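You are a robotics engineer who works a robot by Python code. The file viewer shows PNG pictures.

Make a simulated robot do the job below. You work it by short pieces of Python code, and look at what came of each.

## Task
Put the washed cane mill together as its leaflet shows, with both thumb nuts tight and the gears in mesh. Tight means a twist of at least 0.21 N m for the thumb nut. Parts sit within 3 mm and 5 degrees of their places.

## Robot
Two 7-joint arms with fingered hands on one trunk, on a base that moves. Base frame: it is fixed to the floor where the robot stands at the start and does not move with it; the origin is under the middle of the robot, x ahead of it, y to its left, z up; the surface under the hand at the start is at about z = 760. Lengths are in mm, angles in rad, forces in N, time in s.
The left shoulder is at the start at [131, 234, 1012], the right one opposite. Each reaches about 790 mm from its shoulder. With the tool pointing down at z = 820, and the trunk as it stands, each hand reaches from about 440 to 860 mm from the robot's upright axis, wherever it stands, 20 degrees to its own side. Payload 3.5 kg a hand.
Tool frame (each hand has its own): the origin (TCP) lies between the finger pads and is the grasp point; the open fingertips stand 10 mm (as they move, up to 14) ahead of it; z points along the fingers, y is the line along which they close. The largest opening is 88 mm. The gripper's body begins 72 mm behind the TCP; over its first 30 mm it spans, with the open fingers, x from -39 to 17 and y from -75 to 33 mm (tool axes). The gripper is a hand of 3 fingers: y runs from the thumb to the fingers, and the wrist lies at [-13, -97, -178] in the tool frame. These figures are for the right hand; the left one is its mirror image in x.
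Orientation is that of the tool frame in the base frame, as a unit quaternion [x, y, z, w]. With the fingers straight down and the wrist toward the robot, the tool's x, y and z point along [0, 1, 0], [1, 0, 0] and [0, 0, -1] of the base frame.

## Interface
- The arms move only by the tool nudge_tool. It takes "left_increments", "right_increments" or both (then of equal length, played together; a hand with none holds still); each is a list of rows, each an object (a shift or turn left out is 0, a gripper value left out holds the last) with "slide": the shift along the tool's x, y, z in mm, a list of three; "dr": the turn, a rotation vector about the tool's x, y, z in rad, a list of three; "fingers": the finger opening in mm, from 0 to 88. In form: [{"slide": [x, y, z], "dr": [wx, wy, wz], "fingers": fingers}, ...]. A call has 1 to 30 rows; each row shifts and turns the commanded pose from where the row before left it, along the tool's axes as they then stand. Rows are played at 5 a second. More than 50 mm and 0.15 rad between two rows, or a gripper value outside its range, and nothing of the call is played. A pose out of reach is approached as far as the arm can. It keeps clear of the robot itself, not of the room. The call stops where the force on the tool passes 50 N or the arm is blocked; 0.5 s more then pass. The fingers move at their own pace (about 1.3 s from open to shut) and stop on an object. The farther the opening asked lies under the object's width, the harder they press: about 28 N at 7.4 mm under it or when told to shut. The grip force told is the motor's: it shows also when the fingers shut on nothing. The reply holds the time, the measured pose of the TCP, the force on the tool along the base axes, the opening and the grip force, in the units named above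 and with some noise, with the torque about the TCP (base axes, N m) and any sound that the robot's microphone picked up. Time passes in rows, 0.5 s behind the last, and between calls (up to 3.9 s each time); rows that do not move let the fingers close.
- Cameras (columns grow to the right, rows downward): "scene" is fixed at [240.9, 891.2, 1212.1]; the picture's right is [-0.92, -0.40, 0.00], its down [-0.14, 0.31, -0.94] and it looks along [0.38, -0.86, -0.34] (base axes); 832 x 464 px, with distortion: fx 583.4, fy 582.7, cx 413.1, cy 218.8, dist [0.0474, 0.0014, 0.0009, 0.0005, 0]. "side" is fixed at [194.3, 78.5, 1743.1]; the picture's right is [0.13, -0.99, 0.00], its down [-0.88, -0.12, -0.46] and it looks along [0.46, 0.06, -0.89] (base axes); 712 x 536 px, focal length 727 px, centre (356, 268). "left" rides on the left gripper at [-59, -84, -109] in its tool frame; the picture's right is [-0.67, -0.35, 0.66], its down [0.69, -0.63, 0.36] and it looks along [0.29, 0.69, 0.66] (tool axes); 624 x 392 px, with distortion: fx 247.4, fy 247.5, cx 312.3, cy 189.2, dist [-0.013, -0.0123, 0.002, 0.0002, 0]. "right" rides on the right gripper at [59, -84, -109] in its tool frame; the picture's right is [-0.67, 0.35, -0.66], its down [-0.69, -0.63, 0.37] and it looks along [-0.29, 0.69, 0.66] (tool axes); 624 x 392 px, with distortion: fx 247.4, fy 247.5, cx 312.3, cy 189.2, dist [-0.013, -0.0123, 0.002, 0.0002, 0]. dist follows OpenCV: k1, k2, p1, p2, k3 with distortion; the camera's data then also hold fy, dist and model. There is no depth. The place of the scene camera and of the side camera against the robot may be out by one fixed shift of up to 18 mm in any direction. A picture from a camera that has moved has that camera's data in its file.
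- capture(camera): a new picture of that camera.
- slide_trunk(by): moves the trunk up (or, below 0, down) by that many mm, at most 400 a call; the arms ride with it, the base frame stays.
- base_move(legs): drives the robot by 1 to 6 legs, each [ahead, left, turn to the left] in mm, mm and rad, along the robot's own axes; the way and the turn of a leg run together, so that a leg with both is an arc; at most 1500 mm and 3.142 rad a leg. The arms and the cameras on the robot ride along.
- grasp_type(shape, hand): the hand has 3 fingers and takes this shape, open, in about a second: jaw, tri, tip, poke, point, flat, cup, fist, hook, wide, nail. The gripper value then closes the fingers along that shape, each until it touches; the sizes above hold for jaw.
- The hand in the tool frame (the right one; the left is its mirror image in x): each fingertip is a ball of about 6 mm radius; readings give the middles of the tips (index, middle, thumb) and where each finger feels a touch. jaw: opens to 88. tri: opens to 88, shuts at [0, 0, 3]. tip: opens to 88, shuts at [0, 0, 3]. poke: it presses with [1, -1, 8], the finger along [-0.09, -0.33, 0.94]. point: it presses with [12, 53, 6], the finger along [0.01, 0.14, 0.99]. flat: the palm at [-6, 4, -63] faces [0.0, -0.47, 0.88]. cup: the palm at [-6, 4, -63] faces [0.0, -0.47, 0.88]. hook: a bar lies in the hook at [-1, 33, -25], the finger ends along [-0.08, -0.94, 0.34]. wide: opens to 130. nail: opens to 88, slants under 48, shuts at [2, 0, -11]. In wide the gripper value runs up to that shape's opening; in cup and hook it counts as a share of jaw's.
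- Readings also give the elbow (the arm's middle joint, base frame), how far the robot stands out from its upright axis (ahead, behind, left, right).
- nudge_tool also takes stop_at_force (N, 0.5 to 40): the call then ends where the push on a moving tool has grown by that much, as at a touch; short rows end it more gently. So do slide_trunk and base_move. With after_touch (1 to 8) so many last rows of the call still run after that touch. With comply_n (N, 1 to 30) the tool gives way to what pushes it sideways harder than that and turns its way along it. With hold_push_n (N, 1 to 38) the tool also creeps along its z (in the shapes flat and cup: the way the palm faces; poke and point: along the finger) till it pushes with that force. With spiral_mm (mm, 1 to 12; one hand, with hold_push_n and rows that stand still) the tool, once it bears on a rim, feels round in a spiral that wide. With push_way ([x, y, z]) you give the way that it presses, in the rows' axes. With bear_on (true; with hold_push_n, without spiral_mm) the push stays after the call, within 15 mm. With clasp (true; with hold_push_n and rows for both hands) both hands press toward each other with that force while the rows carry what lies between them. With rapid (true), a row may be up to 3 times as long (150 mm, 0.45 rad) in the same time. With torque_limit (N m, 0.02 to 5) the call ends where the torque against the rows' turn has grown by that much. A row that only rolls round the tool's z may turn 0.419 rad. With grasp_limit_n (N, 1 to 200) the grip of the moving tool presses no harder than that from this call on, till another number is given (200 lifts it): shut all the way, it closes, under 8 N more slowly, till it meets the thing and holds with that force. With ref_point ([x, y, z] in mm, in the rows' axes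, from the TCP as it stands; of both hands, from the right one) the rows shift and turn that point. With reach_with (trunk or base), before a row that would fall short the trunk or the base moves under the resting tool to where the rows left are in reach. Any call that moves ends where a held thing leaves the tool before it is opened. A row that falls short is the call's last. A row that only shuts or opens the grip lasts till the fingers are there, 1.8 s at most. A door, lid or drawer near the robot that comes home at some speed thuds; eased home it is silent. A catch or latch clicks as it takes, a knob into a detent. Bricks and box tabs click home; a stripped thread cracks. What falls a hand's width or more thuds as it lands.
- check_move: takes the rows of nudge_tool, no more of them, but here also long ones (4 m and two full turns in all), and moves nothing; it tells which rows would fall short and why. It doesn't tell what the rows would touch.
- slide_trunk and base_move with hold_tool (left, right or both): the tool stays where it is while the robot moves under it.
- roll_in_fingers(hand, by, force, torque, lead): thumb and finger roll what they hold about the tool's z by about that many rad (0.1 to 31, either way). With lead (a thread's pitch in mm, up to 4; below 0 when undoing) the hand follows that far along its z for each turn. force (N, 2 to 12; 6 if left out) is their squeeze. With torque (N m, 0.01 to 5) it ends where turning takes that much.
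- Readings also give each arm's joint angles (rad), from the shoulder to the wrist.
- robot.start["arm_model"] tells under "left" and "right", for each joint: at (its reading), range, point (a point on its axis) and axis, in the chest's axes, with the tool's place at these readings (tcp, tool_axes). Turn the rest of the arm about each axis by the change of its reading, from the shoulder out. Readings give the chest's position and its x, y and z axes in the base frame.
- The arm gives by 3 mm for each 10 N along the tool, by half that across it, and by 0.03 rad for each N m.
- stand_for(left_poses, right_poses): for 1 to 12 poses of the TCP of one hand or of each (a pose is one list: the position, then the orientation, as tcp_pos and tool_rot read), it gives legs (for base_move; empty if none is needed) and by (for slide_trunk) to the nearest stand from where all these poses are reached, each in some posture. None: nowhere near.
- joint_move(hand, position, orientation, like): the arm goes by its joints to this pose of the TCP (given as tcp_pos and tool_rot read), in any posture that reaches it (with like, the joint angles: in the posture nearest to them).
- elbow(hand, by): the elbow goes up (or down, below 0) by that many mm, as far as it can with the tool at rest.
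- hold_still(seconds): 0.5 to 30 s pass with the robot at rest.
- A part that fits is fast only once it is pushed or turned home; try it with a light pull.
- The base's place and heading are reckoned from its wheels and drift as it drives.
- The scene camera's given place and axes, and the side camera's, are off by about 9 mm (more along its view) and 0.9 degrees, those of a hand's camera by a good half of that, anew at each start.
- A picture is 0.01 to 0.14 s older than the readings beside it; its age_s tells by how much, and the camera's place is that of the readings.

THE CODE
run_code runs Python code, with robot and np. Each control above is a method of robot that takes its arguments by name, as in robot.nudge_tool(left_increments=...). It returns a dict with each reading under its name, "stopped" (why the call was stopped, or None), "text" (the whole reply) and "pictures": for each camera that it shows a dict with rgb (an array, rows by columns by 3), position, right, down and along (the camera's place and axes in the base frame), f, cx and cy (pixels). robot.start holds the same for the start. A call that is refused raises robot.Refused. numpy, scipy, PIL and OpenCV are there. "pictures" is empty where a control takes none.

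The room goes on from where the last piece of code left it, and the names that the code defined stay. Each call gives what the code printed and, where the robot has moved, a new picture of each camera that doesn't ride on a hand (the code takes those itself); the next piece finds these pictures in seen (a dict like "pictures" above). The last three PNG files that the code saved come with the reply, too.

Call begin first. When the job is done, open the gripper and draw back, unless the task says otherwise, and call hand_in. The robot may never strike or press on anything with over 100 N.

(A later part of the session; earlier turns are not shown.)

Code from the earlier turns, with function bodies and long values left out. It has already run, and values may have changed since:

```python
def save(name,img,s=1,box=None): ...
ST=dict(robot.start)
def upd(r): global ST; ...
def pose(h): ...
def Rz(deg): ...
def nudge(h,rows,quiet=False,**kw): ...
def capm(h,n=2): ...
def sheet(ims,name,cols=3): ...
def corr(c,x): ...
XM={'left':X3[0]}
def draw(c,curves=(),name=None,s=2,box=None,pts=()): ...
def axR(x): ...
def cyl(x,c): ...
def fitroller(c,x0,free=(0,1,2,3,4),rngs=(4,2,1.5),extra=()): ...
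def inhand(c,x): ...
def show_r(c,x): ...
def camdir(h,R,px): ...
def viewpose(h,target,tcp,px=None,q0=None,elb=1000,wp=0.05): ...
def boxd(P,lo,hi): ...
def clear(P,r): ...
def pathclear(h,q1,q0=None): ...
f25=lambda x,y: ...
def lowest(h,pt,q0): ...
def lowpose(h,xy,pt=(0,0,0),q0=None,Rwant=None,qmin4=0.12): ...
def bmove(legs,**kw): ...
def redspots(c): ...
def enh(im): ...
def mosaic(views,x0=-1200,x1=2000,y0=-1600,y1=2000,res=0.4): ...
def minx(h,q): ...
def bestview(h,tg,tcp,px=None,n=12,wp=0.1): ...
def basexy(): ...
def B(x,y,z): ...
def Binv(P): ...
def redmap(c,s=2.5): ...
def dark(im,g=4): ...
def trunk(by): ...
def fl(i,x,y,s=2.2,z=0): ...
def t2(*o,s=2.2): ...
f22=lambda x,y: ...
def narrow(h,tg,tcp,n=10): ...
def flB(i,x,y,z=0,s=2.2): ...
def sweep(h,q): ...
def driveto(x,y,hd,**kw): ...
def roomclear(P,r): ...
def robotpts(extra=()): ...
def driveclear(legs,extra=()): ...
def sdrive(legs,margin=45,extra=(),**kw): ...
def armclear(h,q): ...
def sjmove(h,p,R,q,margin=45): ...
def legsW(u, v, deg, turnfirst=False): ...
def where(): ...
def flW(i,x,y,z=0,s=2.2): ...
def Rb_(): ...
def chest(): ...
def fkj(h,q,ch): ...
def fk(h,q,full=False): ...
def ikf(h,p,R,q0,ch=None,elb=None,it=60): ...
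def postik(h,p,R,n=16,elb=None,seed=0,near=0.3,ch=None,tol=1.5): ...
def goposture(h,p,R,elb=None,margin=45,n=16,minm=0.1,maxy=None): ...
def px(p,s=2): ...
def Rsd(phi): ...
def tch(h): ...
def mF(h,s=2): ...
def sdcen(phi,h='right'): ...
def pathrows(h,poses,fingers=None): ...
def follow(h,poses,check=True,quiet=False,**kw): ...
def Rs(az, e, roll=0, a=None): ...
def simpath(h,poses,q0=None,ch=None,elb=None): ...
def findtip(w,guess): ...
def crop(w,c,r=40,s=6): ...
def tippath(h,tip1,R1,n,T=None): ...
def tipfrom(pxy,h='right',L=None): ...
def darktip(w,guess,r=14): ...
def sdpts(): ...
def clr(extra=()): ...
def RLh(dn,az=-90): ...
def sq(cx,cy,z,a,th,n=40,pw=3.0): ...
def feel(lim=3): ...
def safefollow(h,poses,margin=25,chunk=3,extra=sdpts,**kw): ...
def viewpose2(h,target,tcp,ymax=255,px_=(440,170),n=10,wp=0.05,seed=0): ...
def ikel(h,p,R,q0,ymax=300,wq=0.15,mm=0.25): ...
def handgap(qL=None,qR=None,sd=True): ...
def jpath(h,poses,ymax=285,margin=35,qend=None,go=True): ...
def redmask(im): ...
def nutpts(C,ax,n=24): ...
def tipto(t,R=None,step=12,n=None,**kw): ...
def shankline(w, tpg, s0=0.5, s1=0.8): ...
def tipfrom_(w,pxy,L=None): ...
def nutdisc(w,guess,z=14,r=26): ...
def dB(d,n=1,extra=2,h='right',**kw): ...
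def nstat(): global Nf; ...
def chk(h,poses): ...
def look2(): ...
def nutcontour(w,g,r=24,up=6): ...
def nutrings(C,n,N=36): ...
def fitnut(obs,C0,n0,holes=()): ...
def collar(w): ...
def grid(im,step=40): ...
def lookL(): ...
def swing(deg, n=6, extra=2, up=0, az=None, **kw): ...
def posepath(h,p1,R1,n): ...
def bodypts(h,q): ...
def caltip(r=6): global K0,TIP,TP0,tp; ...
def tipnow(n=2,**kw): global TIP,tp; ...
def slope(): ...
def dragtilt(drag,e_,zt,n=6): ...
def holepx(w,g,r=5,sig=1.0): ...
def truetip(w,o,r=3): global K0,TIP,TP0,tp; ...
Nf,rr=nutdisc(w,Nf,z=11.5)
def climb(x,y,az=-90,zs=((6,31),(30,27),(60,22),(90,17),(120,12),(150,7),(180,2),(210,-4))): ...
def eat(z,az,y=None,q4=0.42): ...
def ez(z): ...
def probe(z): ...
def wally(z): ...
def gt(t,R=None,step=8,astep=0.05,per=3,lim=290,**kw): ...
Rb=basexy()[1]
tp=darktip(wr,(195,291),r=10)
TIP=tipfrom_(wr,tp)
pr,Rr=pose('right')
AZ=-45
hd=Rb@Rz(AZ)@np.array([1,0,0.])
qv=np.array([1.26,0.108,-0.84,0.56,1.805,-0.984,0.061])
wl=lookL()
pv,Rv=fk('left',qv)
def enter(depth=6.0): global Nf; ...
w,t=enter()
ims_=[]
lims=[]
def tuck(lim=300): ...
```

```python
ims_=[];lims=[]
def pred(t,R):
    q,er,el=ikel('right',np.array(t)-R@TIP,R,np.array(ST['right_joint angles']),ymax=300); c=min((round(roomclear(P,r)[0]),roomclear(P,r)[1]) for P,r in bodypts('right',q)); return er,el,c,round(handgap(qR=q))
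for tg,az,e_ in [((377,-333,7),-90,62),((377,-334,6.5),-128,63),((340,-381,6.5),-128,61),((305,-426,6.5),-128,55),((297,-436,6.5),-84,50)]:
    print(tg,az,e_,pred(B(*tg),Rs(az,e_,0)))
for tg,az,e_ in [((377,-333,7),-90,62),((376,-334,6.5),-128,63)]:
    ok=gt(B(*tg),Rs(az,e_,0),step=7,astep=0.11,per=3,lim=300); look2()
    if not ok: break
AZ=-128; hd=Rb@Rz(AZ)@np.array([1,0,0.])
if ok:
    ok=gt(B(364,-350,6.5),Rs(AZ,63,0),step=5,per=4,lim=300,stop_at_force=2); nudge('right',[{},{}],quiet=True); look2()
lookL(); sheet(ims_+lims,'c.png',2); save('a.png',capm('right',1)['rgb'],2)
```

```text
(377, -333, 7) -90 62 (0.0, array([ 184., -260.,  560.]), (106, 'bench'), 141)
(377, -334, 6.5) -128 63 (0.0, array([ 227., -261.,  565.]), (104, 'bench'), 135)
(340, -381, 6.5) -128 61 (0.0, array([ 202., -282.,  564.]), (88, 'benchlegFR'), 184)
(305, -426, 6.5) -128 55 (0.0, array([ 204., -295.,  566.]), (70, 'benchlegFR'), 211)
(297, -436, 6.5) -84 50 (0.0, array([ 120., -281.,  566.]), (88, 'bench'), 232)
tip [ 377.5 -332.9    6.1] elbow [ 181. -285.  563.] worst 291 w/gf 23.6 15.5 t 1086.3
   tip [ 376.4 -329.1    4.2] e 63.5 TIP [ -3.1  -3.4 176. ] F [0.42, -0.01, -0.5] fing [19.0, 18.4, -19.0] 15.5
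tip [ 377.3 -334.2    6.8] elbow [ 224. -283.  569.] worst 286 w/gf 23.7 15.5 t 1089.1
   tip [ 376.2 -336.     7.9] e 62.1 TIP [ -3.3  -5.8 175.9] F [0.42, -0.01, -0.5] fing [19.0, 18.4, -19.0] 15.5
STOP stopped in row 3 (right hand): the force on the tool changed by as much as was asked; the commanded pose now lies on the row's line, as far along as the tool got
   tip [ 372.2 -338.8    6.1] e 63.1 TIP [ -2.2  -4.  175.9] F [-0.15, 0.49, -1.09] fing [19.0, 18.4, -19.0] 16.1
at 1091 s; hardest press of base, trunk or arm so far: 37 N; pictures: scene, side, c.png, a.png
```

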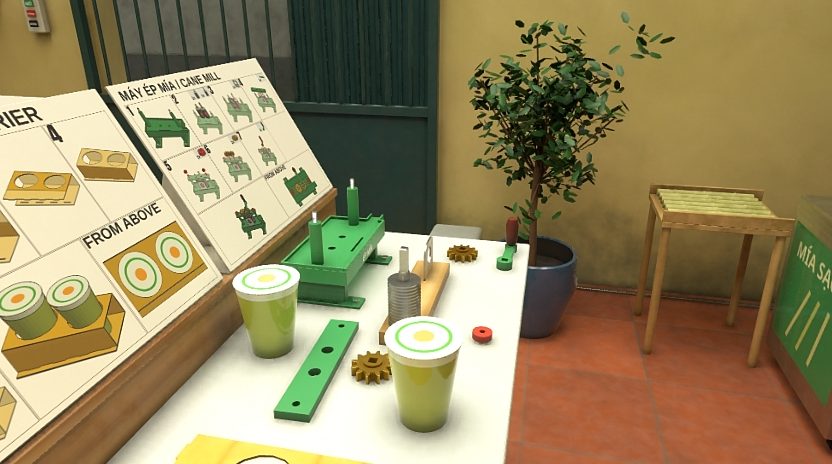

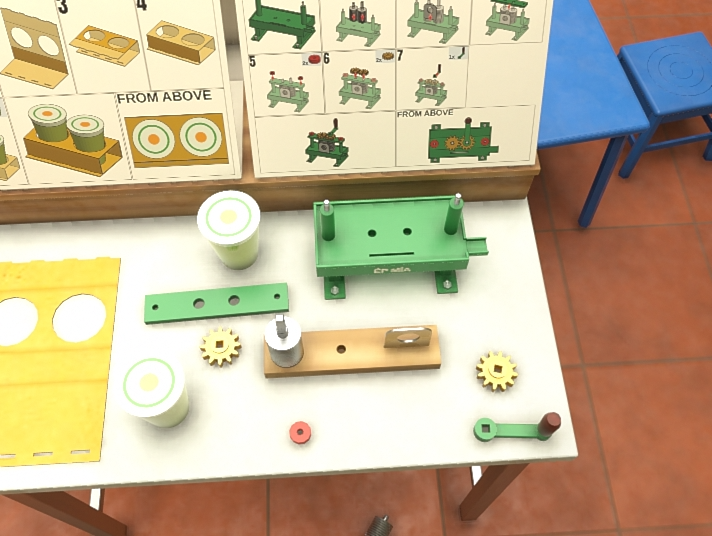

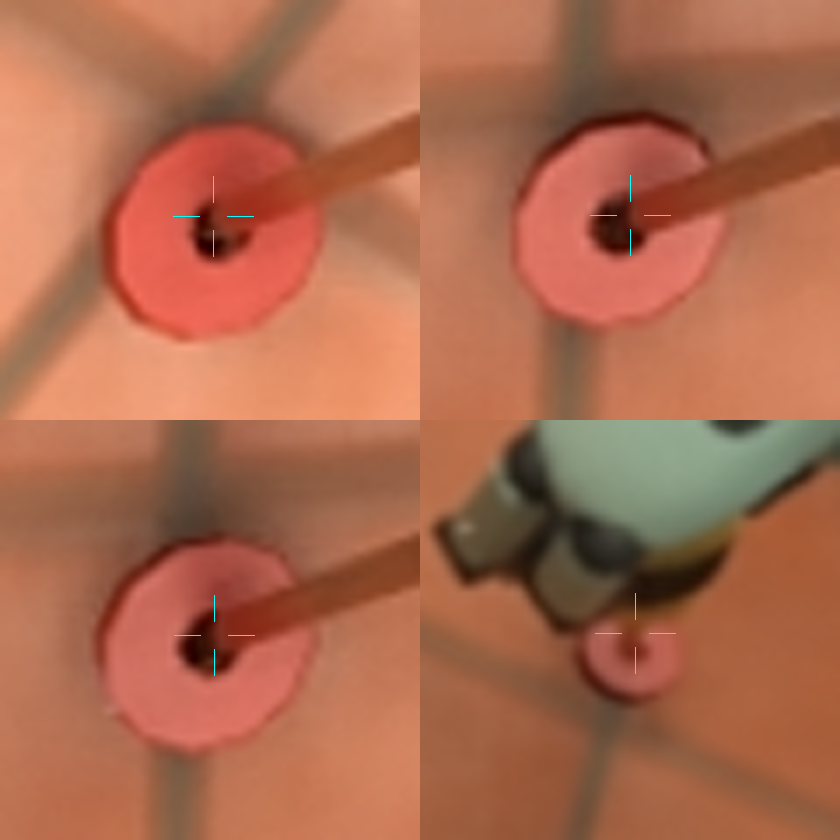

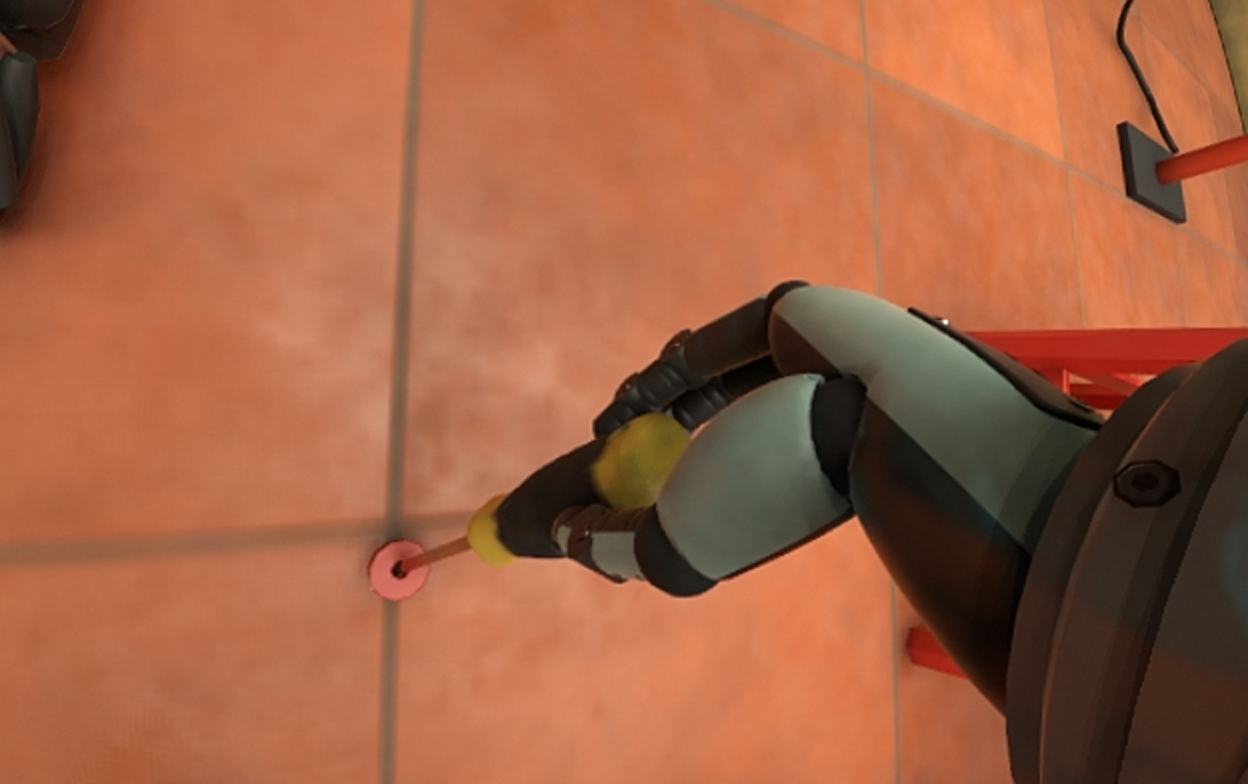

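```python
ims_=[];lims=[]
for tg,e_ in [((360,-355,8),63),((338,-383,7.5),61),((316,-411,7.5),57)]:
    ok=gt(B(*tg),Rs(AZ,e_,0),step=6,per=6,lim=300,stop_at_force=3); nudge('right',[{},{}],quiet=True); look2()
    if not ok: break
lookL(); sheet(ims_+lims,'c.png',2); save('a.png',capm('right',1)['rgb'],2)
```

```text
tip [ 360.6 -354.2    9.4] elbow [ 201. -294.  566.] worst 294 w/gf 23.7 15.7 t 1091.9
   tip [ 361.4 -354.1    9.1] e 63.3 TIP [ -2.8  -3.4 176. ] F [-0.11, -0.02, -0.64] fing [17.1, 18.4, -19.0] 15.8
    tuck [ 197. -304.  567.] -> [ 194. -300.  566.] tool moved [ 0.  -0.2  0.1]
    tuck [ 194. -300.  566.] -> [ 193. -289.  566.] tool moved [ 0.2  0.2 -0.1]
tip [ 337.8 -383.6    8.2] elbow [ 194. -291.  566.] worst 304 w/gf 23.7 15.7 t 1095.7
   tip [ 337.8 -382.2    7.6] e 61.5 TIP [ -2.   -2.1 176. ] F [0.31, -0.73, 0.18] fing [17.1, 18.4, -19.0] 15.8
tip [ 315.2 -411.7    8.5] elbow [ 196. -293.  568.] worst 295 w/gf 23.7 15.9 t 1098.3
   tip [ 314.6 -412.     8.7] e 56.6 TIP [ -1.2  -2.8 176. ] F [0.15, 0.05, -0.41] fing [18.1, 18.4, -19.0] 15.6
at 1099 s; hardest press of base, trunk or arm so far: 37 N; pictures: scene, side, c.png, a.png
```

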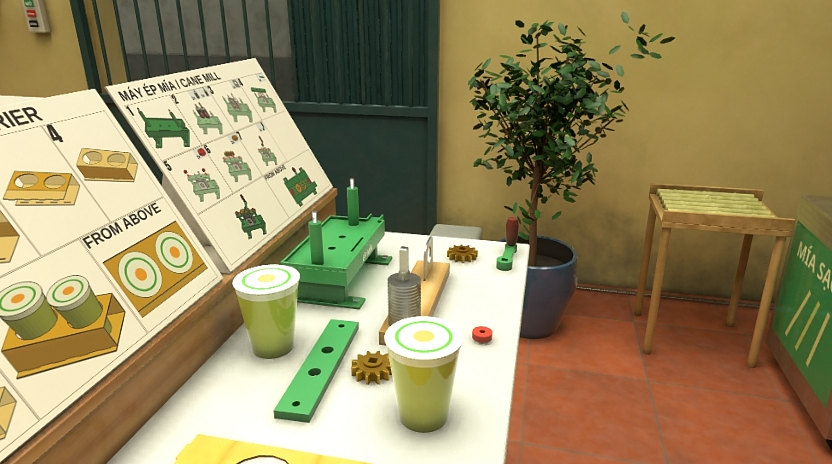

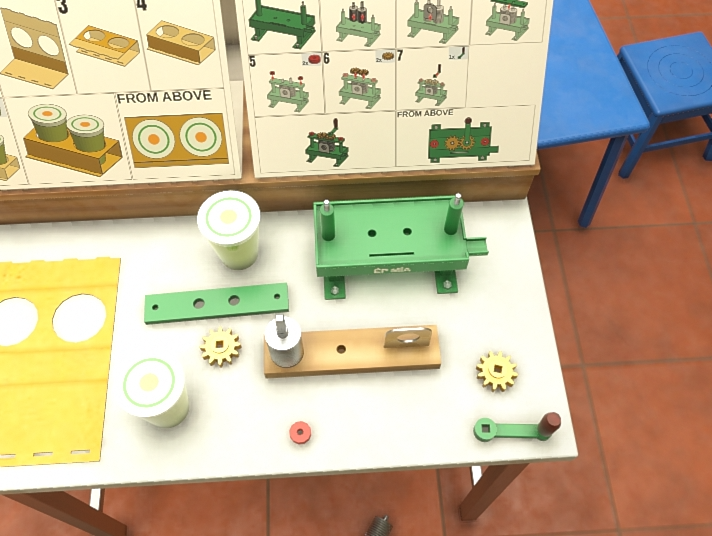

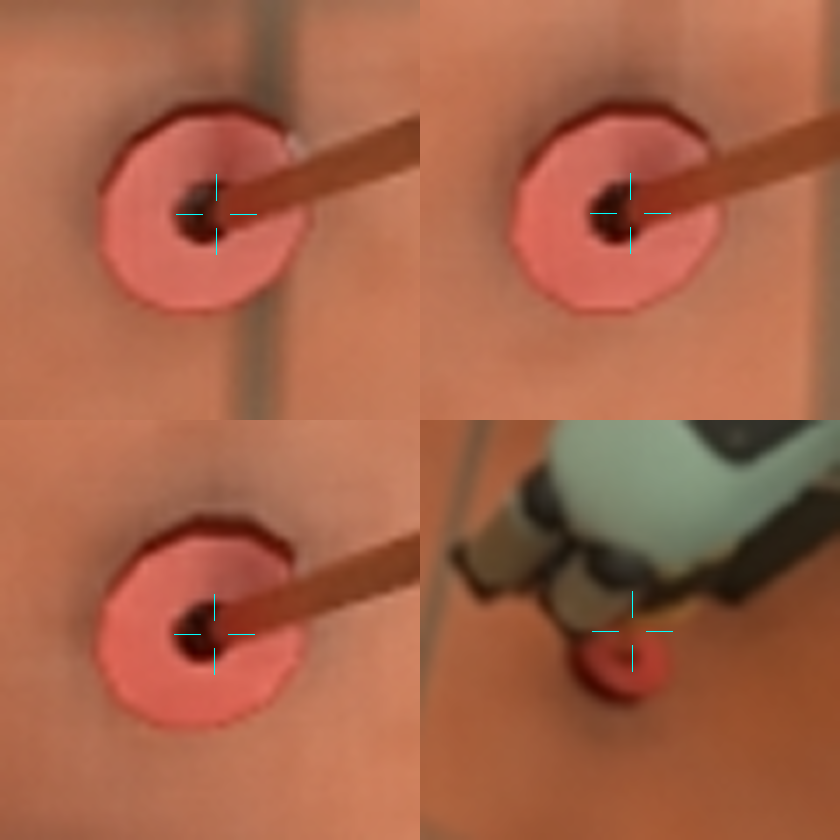

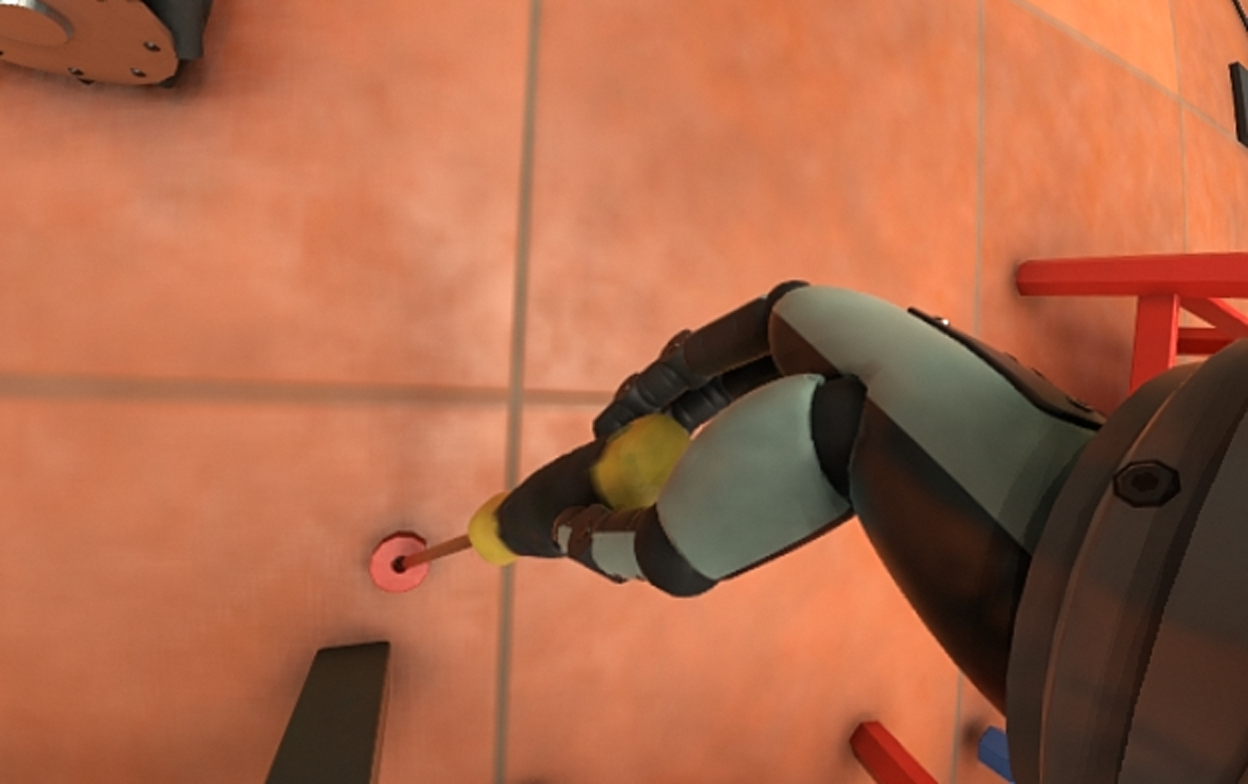

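```python
ims_=[];lims=[]
ok=gt(B(297,-436,7.5),Rs(AZ,56,0),step=6,per=6,lim=305,stop_at_force=3); look2()
AZ=-84; hd=Rb@Rz(AZ)@np.array([1,0,0.])
if ok:
    ok=gt(B(296,-438,7.5),Rs(AZ,56,0),step=6,astep=0.11,per=3,lim=305); w,t=look2(); lookL()
    c=corr(w,XM['right']); print('nut',Binv(nutdisc(w,np.r_[t[:2],11.5],z=11.5)[0]))
    draw(c,[[B(x,y,0) for x in(279,295.6,312) for y in (-457.6,)]],'a.png',s=5,box=(130,210,290,350))
sheet(ims_+lims,'c.png',2)
```

```text
STOP stopped in row 5 (right hand): the force on the tool changed by as much as was asked; the commanded pose now lies on the row's line, as far along as the tool got
   tip [ 304.7 -429.2    5.6] e 56.2 TIP [ -4.7  -3.7 175.9] F [0.15, 0.05, -0.41] fing [18.1, 18.6, -19.0] 16.8
at 1100 s; hardest press of base, trunk or arm so far: 37 N; pictures: scene, side, c.png
```

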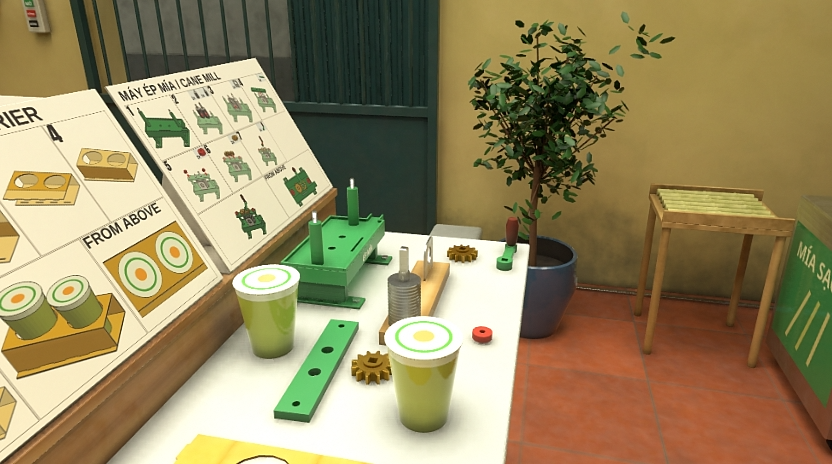

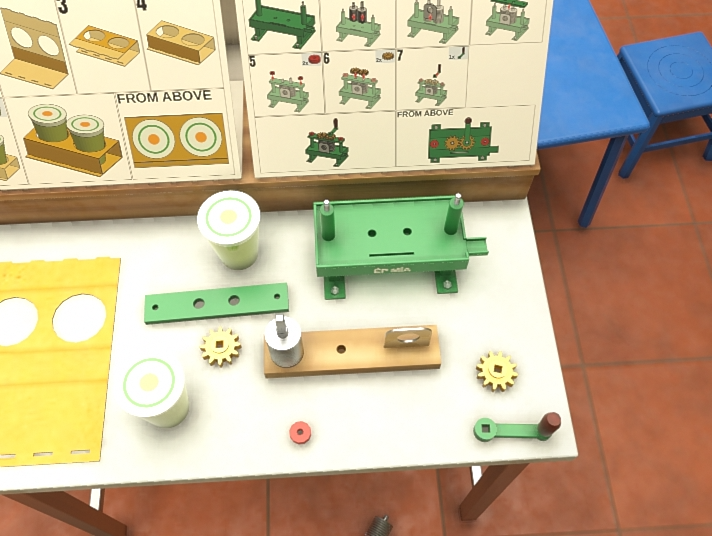

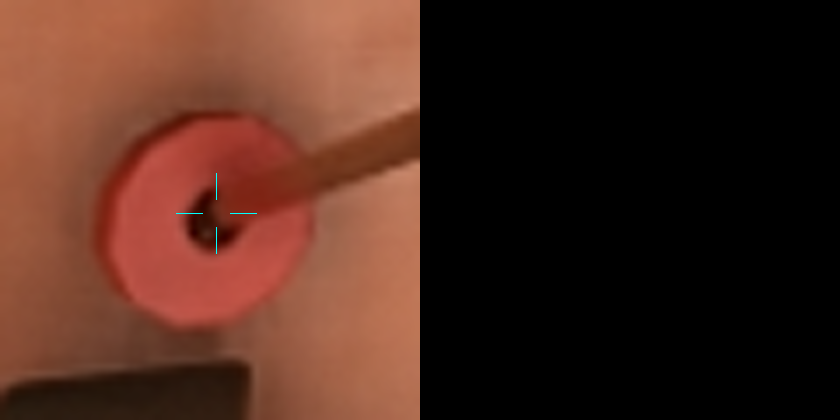

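```python
ims_=[];lims=[]
dB([0.5,0.8,3.2],n=1,extra=1); look2()
ok=gt(B(295.5,-437.5,9),Rs(-128,57,0),step=4,per=6,lim=305,stop_at_force=3); look2()
if ok:
    ok=gt(B(295.5,-439,8.5),Rs(AZ,57,0),step=6,astep=0.11,per=3,lim=305); w,t=look2(); lookL()
    c=corr(w,XM['right']); print('nut',Binv(nutdisc(w,np.r_[t[:2],11.5],z=11.5)[0]))
    draw(c,[[B(x,y,0) for x in(279,295.6,312) for y in (-457.6,)]],'a.png',s=5,box=(130,210,290,350))
sheet(ims_+lims,'c.png',2)
```

```text
tip [ 307.8 -428.9    9.1] e 56.5 TIP [ -5.6  -2.  175.9] F [0.15, 0.05, -0.41] fing [18.1, 18.6, -19.0] 16.9
    tuck [ 183. -308.  567.] -> [ 184. -303.  569.] tool moved [-0.1  0.3  0.1]
tip [ 296.3 -437.6    8.5] elbow [ 184. -303.  569.] worst 308 w/gf 23.5 17.0 t 1102.7
   tip [ 295.3 -437.2    8.7] e 57.0 TIP [ -4.6  -2.4 175.9] F [0.15, 0.05, -0.41] fing [18.1, 18.6, -19.0] 17.0
    tuck [ 121. -312.  574.] -> [ 123. -265.  564.] tool moved [-0.2  0.2  0.1]
tip [ 295.8 -437.8    8.3] elbow [ 105. -278.  570.] worst 312 w/gf 23.5 17.0 t 1106.2
   tip [ 295.8 -438.8    8.9] e 56.5 TIP [ -4.5  -3.6 175.9] F [0.15, 0.05, -0.41] fing [18.1, 18.6, -18.8] 17.0
nut [ 295.38 -439.65   11.5 ]
at 1106 s; hardest press of base, trunk or arm so far: 37 N; pictures: scene, side, a.png, c.png
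```

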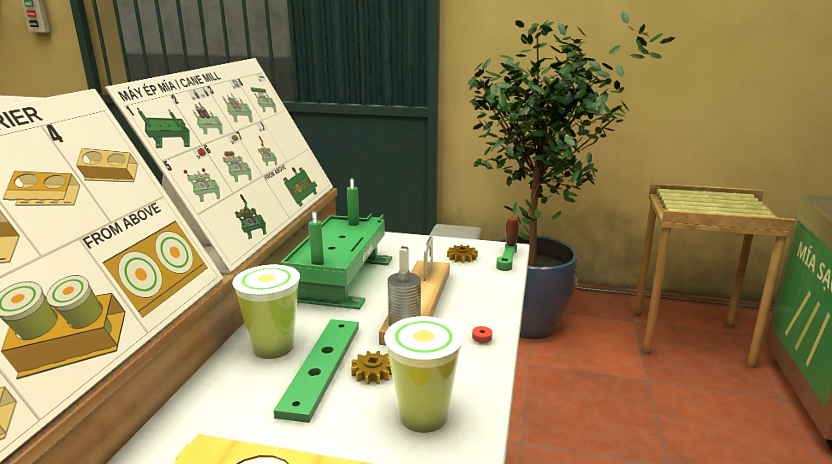

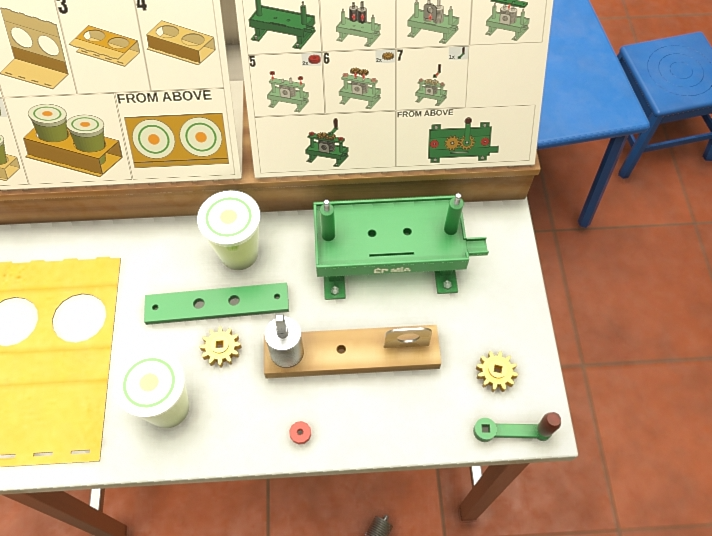

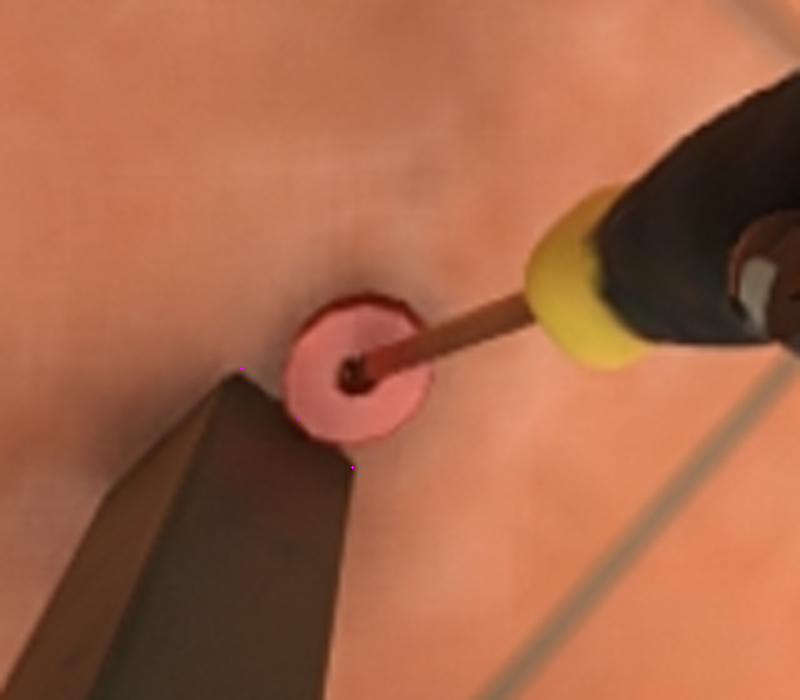

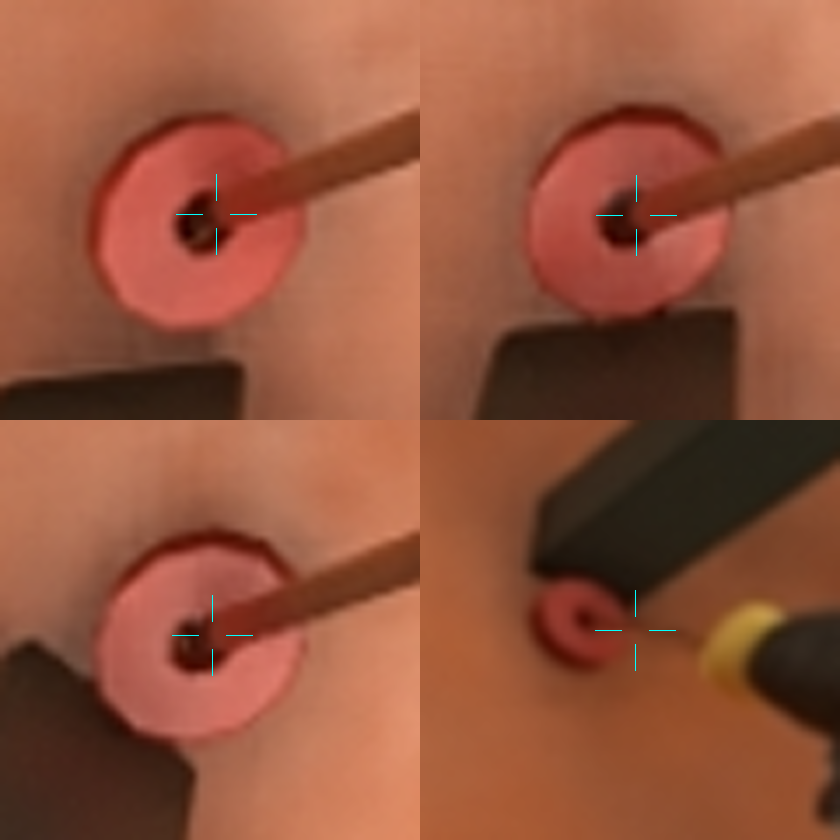

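```python
ims_=[];lims=[]
for tg,e_ in [((295.6,-435,5),55),((295.6,-428,5),46),((295.6,-421,5.5),36)]:
    ok=gt(B(*tg),Rs(AZ,e_,0),step=2.5,astep=0.04,per=5,lim=305,stop_at_force=3); nudge('right',[{},{}],quiet=True); look2(); lookL()
    if not ok: break
sheet(ims_+lims,'c.png',3)
```

```text
tip [ 295.9 -435.2    6.7] elbow [ 109. -286.  570.] worst 286 w/gf 23.5 17.4 t 1107.2
   tip [ 295.2 -436.     7.2] e 55.0 TIP [ -3.7  -4.1 175.9] F [-0.07, 0.07, -0.85] fing [18.1, 18.6, -18.8] 17.2
tip [ 295.3 -428.4    3.4] elbow [ 127. -265.  565.] worst 265 w/gf 23.2 16.2 t 1109.5
   tip [ 297.  -429.9    5. ] e 45.2 TIP [ -5.8  -6.5 175.8] F [-0.5, 0.24, -0.83] fing [17.1, 20.0, -18.0] 14.8
tip [ 295.7 -421.7    5.9] elbow [ 175. -230.  561.] worst 230 w/gf 23.1 14.8 t 1111.9
   tip [ 297.5 -421.7    6.1] e 35.9 TIP [ -7.4  -6.8 175.7] F [-0.2, -0.05, -0.07] fing [18.0, 20.9, -18.0] 15.3
at 1112 s; hardest press of base, trunk or arm so far: 37 N; pictures: scene, side, c.png
```

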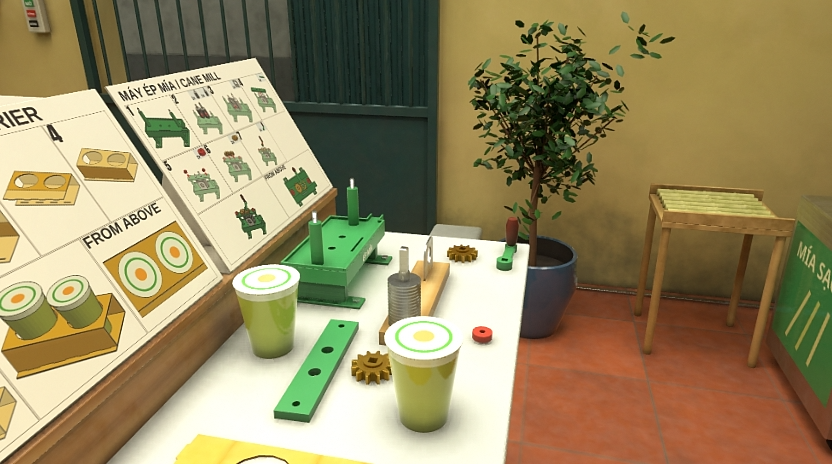

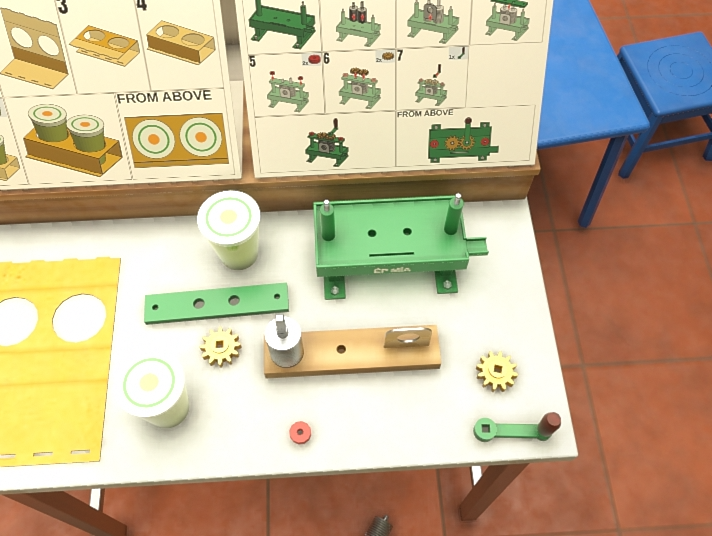

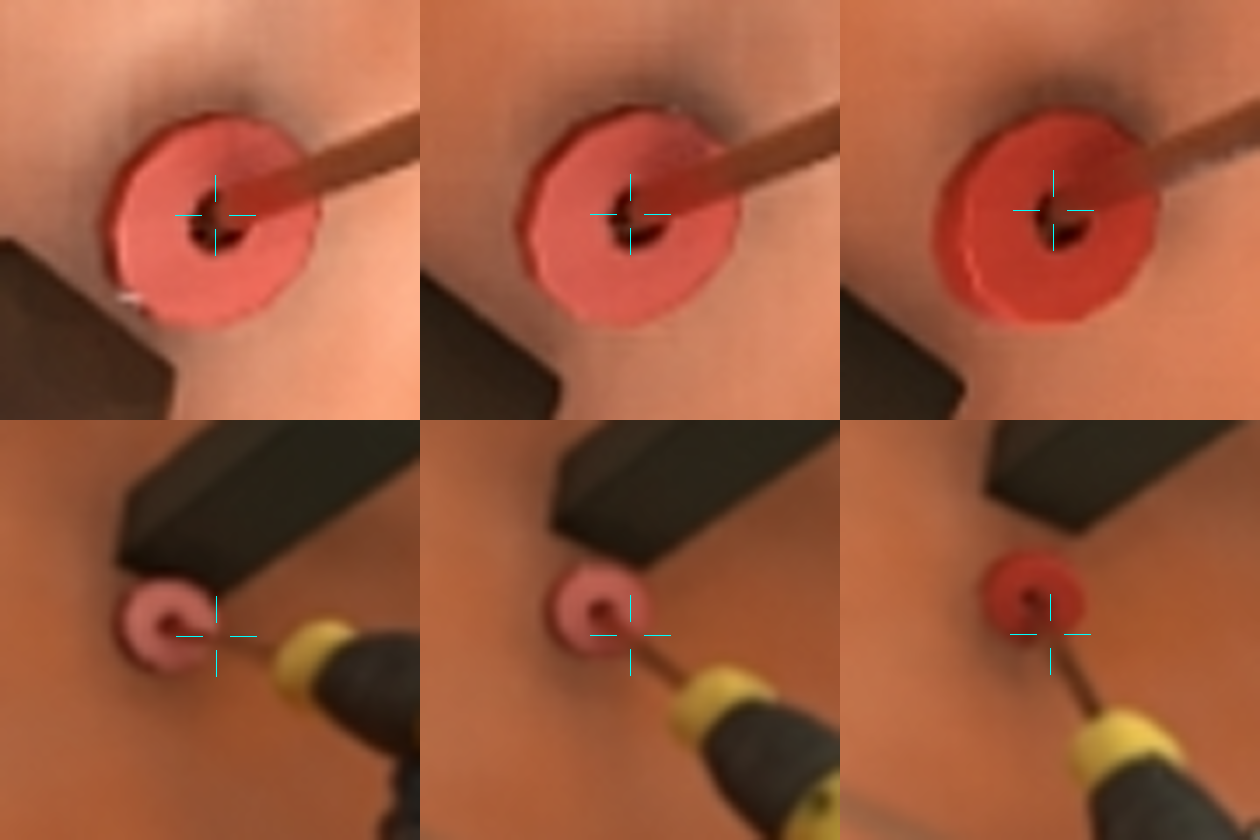

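```python
ims_=[];lims=[]
for tg,e_ in [((295.6,-436,7),36),((295.6,-447,7),36)]:
    ok=gt(B(*tg),Rs(AZ,e_,0),step=4,astep=0.04,per=5,lim=305,stop_at_force=3); look2(); lookL()
    if not ok: break
sheet(ims_+lims,'c.png',2)
```

```text
tip [ 296.9 -434.4    6.2] elbow [ 172. -236.  559.] worst 236 w/gf 23.1 14.6 t 1113.6
   tip [ 295.2 -434.3    5.8] e 36.1 TIP [ -5.8  -6.2 175.8] F [-0.2, -0.05, -0.07] fing [18.0, 20.9, -18.0] 14.6
tip [ 293.5 -446.     5.7] elbow [ 170. -243.  562.] worst 243 w/gf 23.1 15.0 t 1114.7
   tip [ 295.1 -446.6    6.8] e 35.8 TIP [ -7.3  -7.6 175.7] F [-0.2, -0.05, -0.07] fing [18.0, 20.9, -18.0] 15.0
at 1115 s; hardest press of base, trunk or arm so far: 37 N; pictures: scene, side, c.png
```

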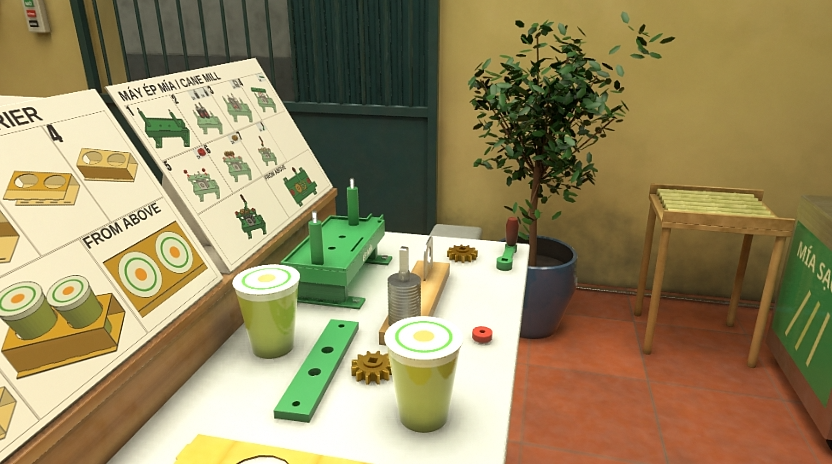

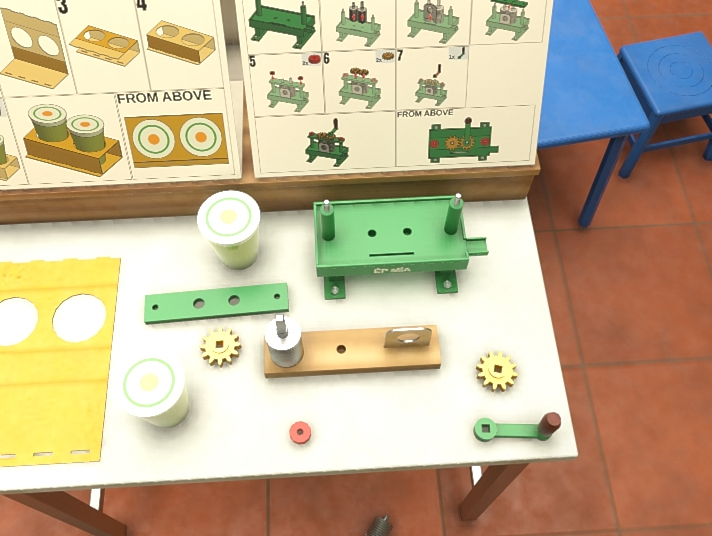

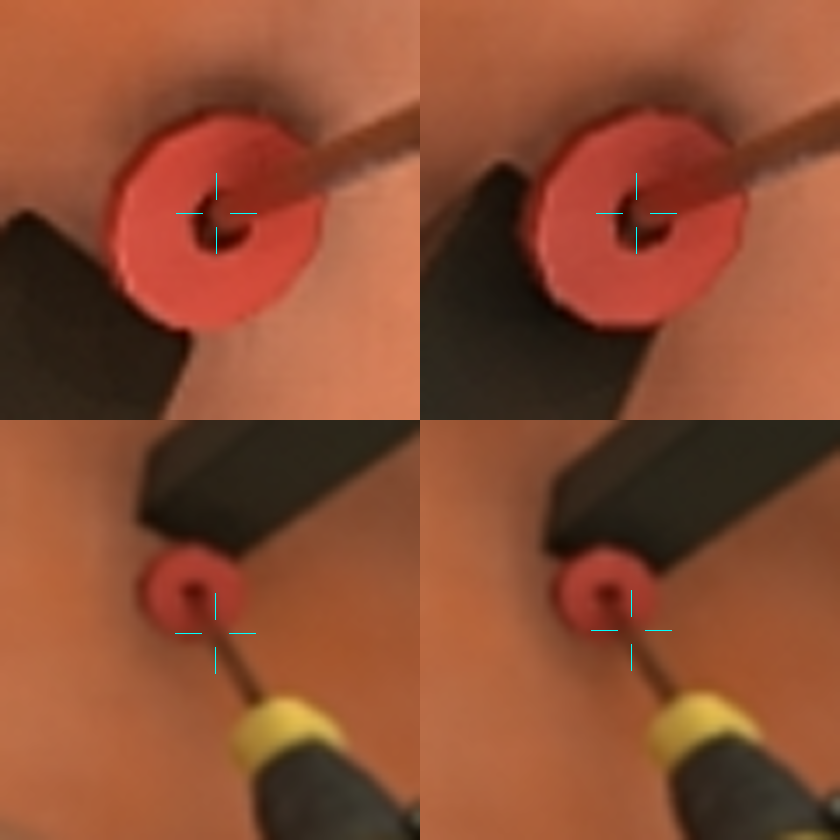

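```python
ims_=[];lims=[]
ok=gt(B(295.6,-451.5,7.5),Rs(AZ,35.5,0),step=2,astep=0.04,per=5,lim=305,stop_at_force=2.5); nudge('right',[{},{}],quiet=True); look2(); lookL()
p,R=pose('right'); ty=Binv(p+R@TIP)[1]
if ty<-449.5:
    for z in (16,32):
        ok=gt(B(295.6,wally(z)+3.5,z),Rs(AZ,ez(z)+0.5,0),step=4,astep=0.04,per=6,lim=305,stop_at_force=3); look2(); lookL()
        if not ok: break
sheet(ims_+lims,'c.png',len(ims_))
```

```text
tip [ 296.1 -451.1    9.7] elbow [ 173. -243.  558.] worst 243 w/gf 23.1 14.8 t 1115.6
   tip [ 295.1 -448.1    5.5] e 37.1 TIP [ -6.6  -2.8 175.9] F [-0.11, 0.17, -0.56] fing [18.0, 20.3, -18.0] 15.1
at 1116 s; hardest press of base, trunk or arm so far: 37 N; pictures: scene, side, c.png
```

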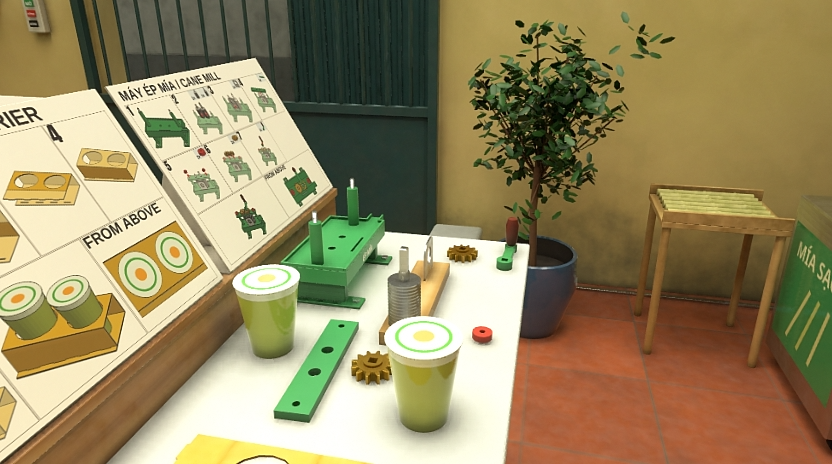

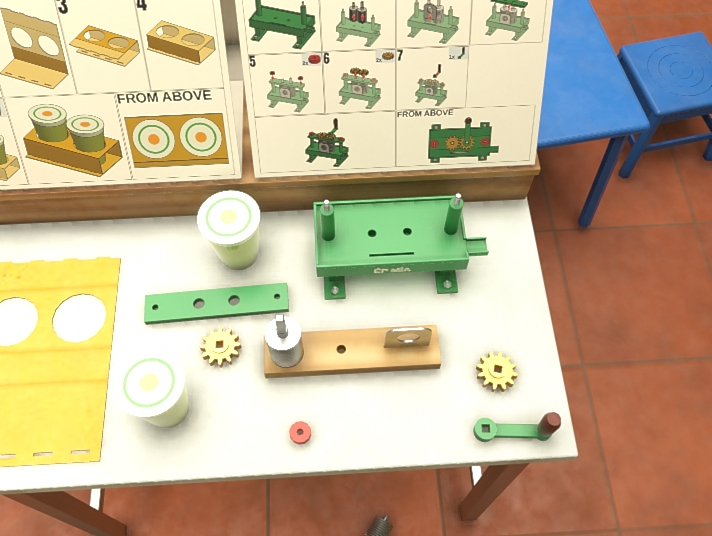

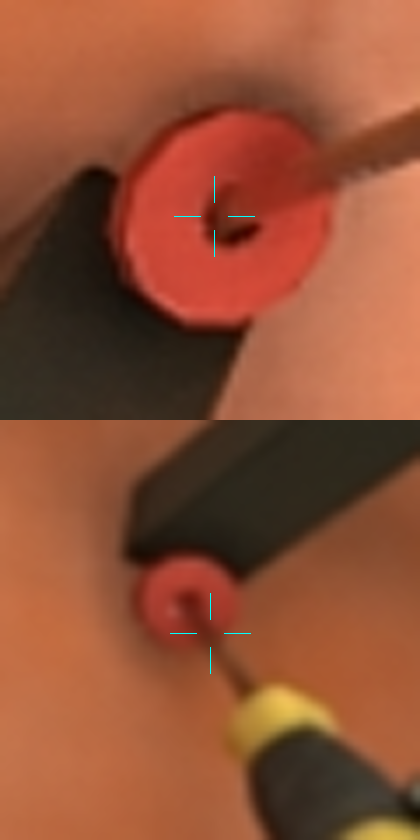

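```python
ims_=[];lims=[]
TIPF=np.array([-7,-5.5,175.8])
def climbto(z,gap=4.5,step=4):
    global TIP
    TIP=TIPF.copy(); ok=gt(B(295.6,wally(z)+gap,z),Rs(AZ,ez(z)+0.5,0),step=step,astep=0.04,per=8,lim=305,stop_at_force=3); look2(); lookL(); return ok
for z in (20,36):
    if not climbto(z): break
sheet(ims_+lims,'c.png',len(ims_))
```

```text
tip [ 295.4 -451.8   19.9] elbow [ 168. -238.  561.] worst 238 w/gf 23.1 16.2 t 1117.3
   tip [ 291.1 -449.9   16.5] e 34.7 TIP [ -2.9  -1.3 176. ] F [-0.11, 0.17, -0.56] fing [18.0, 20.3, -18.0] 16.2
tip [ 296.1 -451.    36.5] elbow [ 163. -231.  561.] worst 231 w/gf 23.1 15.2 t 1118.8
   tip [ 291.5 -449.2   32.9] e 31.1 TIP [ -2.6  -1.3 176. ] F [-0.11, 0.17, -0.56] fing [18.0, 20.3, -18.0] 15.2
at 1119 s; hardest press of base, trunk or arm so far: 37 N; pictures: scene, side, c.png
```

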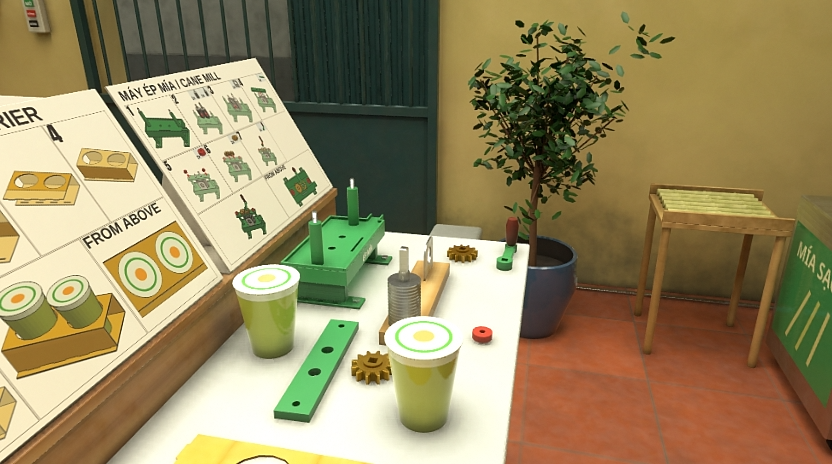

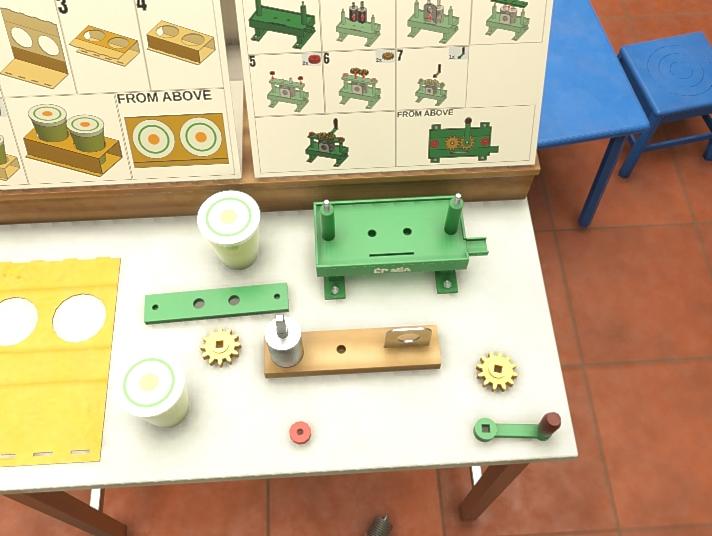

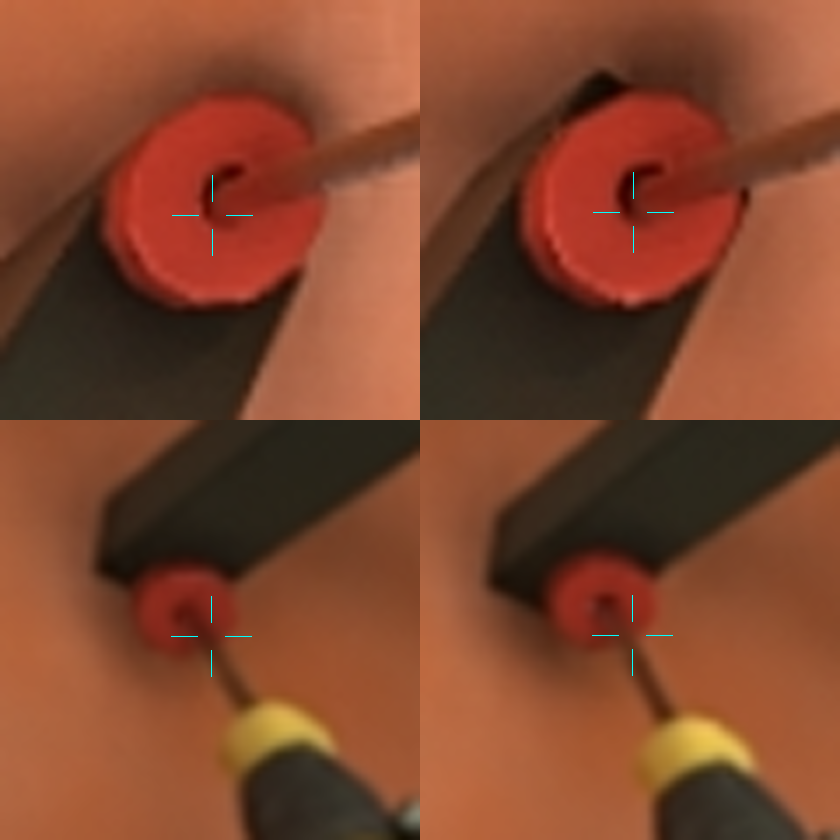

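```python
ims_=[];lims=[]
TIPF=np.array([-3.5,-3,175.9])
for z in (70,110,155,205):
    ok=climbto(z,gap=4.0,step=5); TIPF=np.array([TIP[0],0.5*(TIPF[1]+TIP[1]),175.9])
    if not ok: break
sheet(ims_+lims,'c.png',len(ims_))
```

```text
tip [ 295.3 -448.8   72. ] elbow [ 161. -216.  559.] worst 216 w/gf 23.0 15.9 t 1120.8
   tip [ 296.3 -447.4   68.9] e 24.1 TIP [ -4.6   0.4 176. ] F [-0.11, 0.17, -0.56] fing [17.2, 19.0, -18.0] 15.9
tip [ 296.3 -449.2  108.7] elbow [ 173. -208.  561.] worst 208 w/gf 23.2 16.1 t 1122.9
   tip [ 299.  -448.   105.3] e 17.2 TIP [ -7.4   2.2 175.9] F [-0.11, 0.17, -0.56] fing [16.7, 19.0, -18.8] 16.1
tip [ 295.5 -449.8  155.9] elbow [ 183. -202.  558.] worst 209 w/gf 23.3 16.6 t 1125.7
   tip [ 296.8 -449.1  152.3] e 10.0 TIP [ -8.7   4.1 175.8] F [-0.11, 0.17, -0.56] fing [17.5, 18.7, -19.3] 16.6
tip [ 294.6 -446.3  204.9] elbow [ 200. -191.  564.] worst 196 w/gf 22.5 14.2 t 1129.2
   tip [ 289.5 -446.6  206. ] e 0.3 TIP [ -3.6   1.1 176. ] F [-0.11, 0.17, -0.56] fing [16.9, 19.8, -17.8] 14.2
at 1129 s; hardest press of base, trunk or arm so far: 37 N; pictures: scene, side, c.png
```

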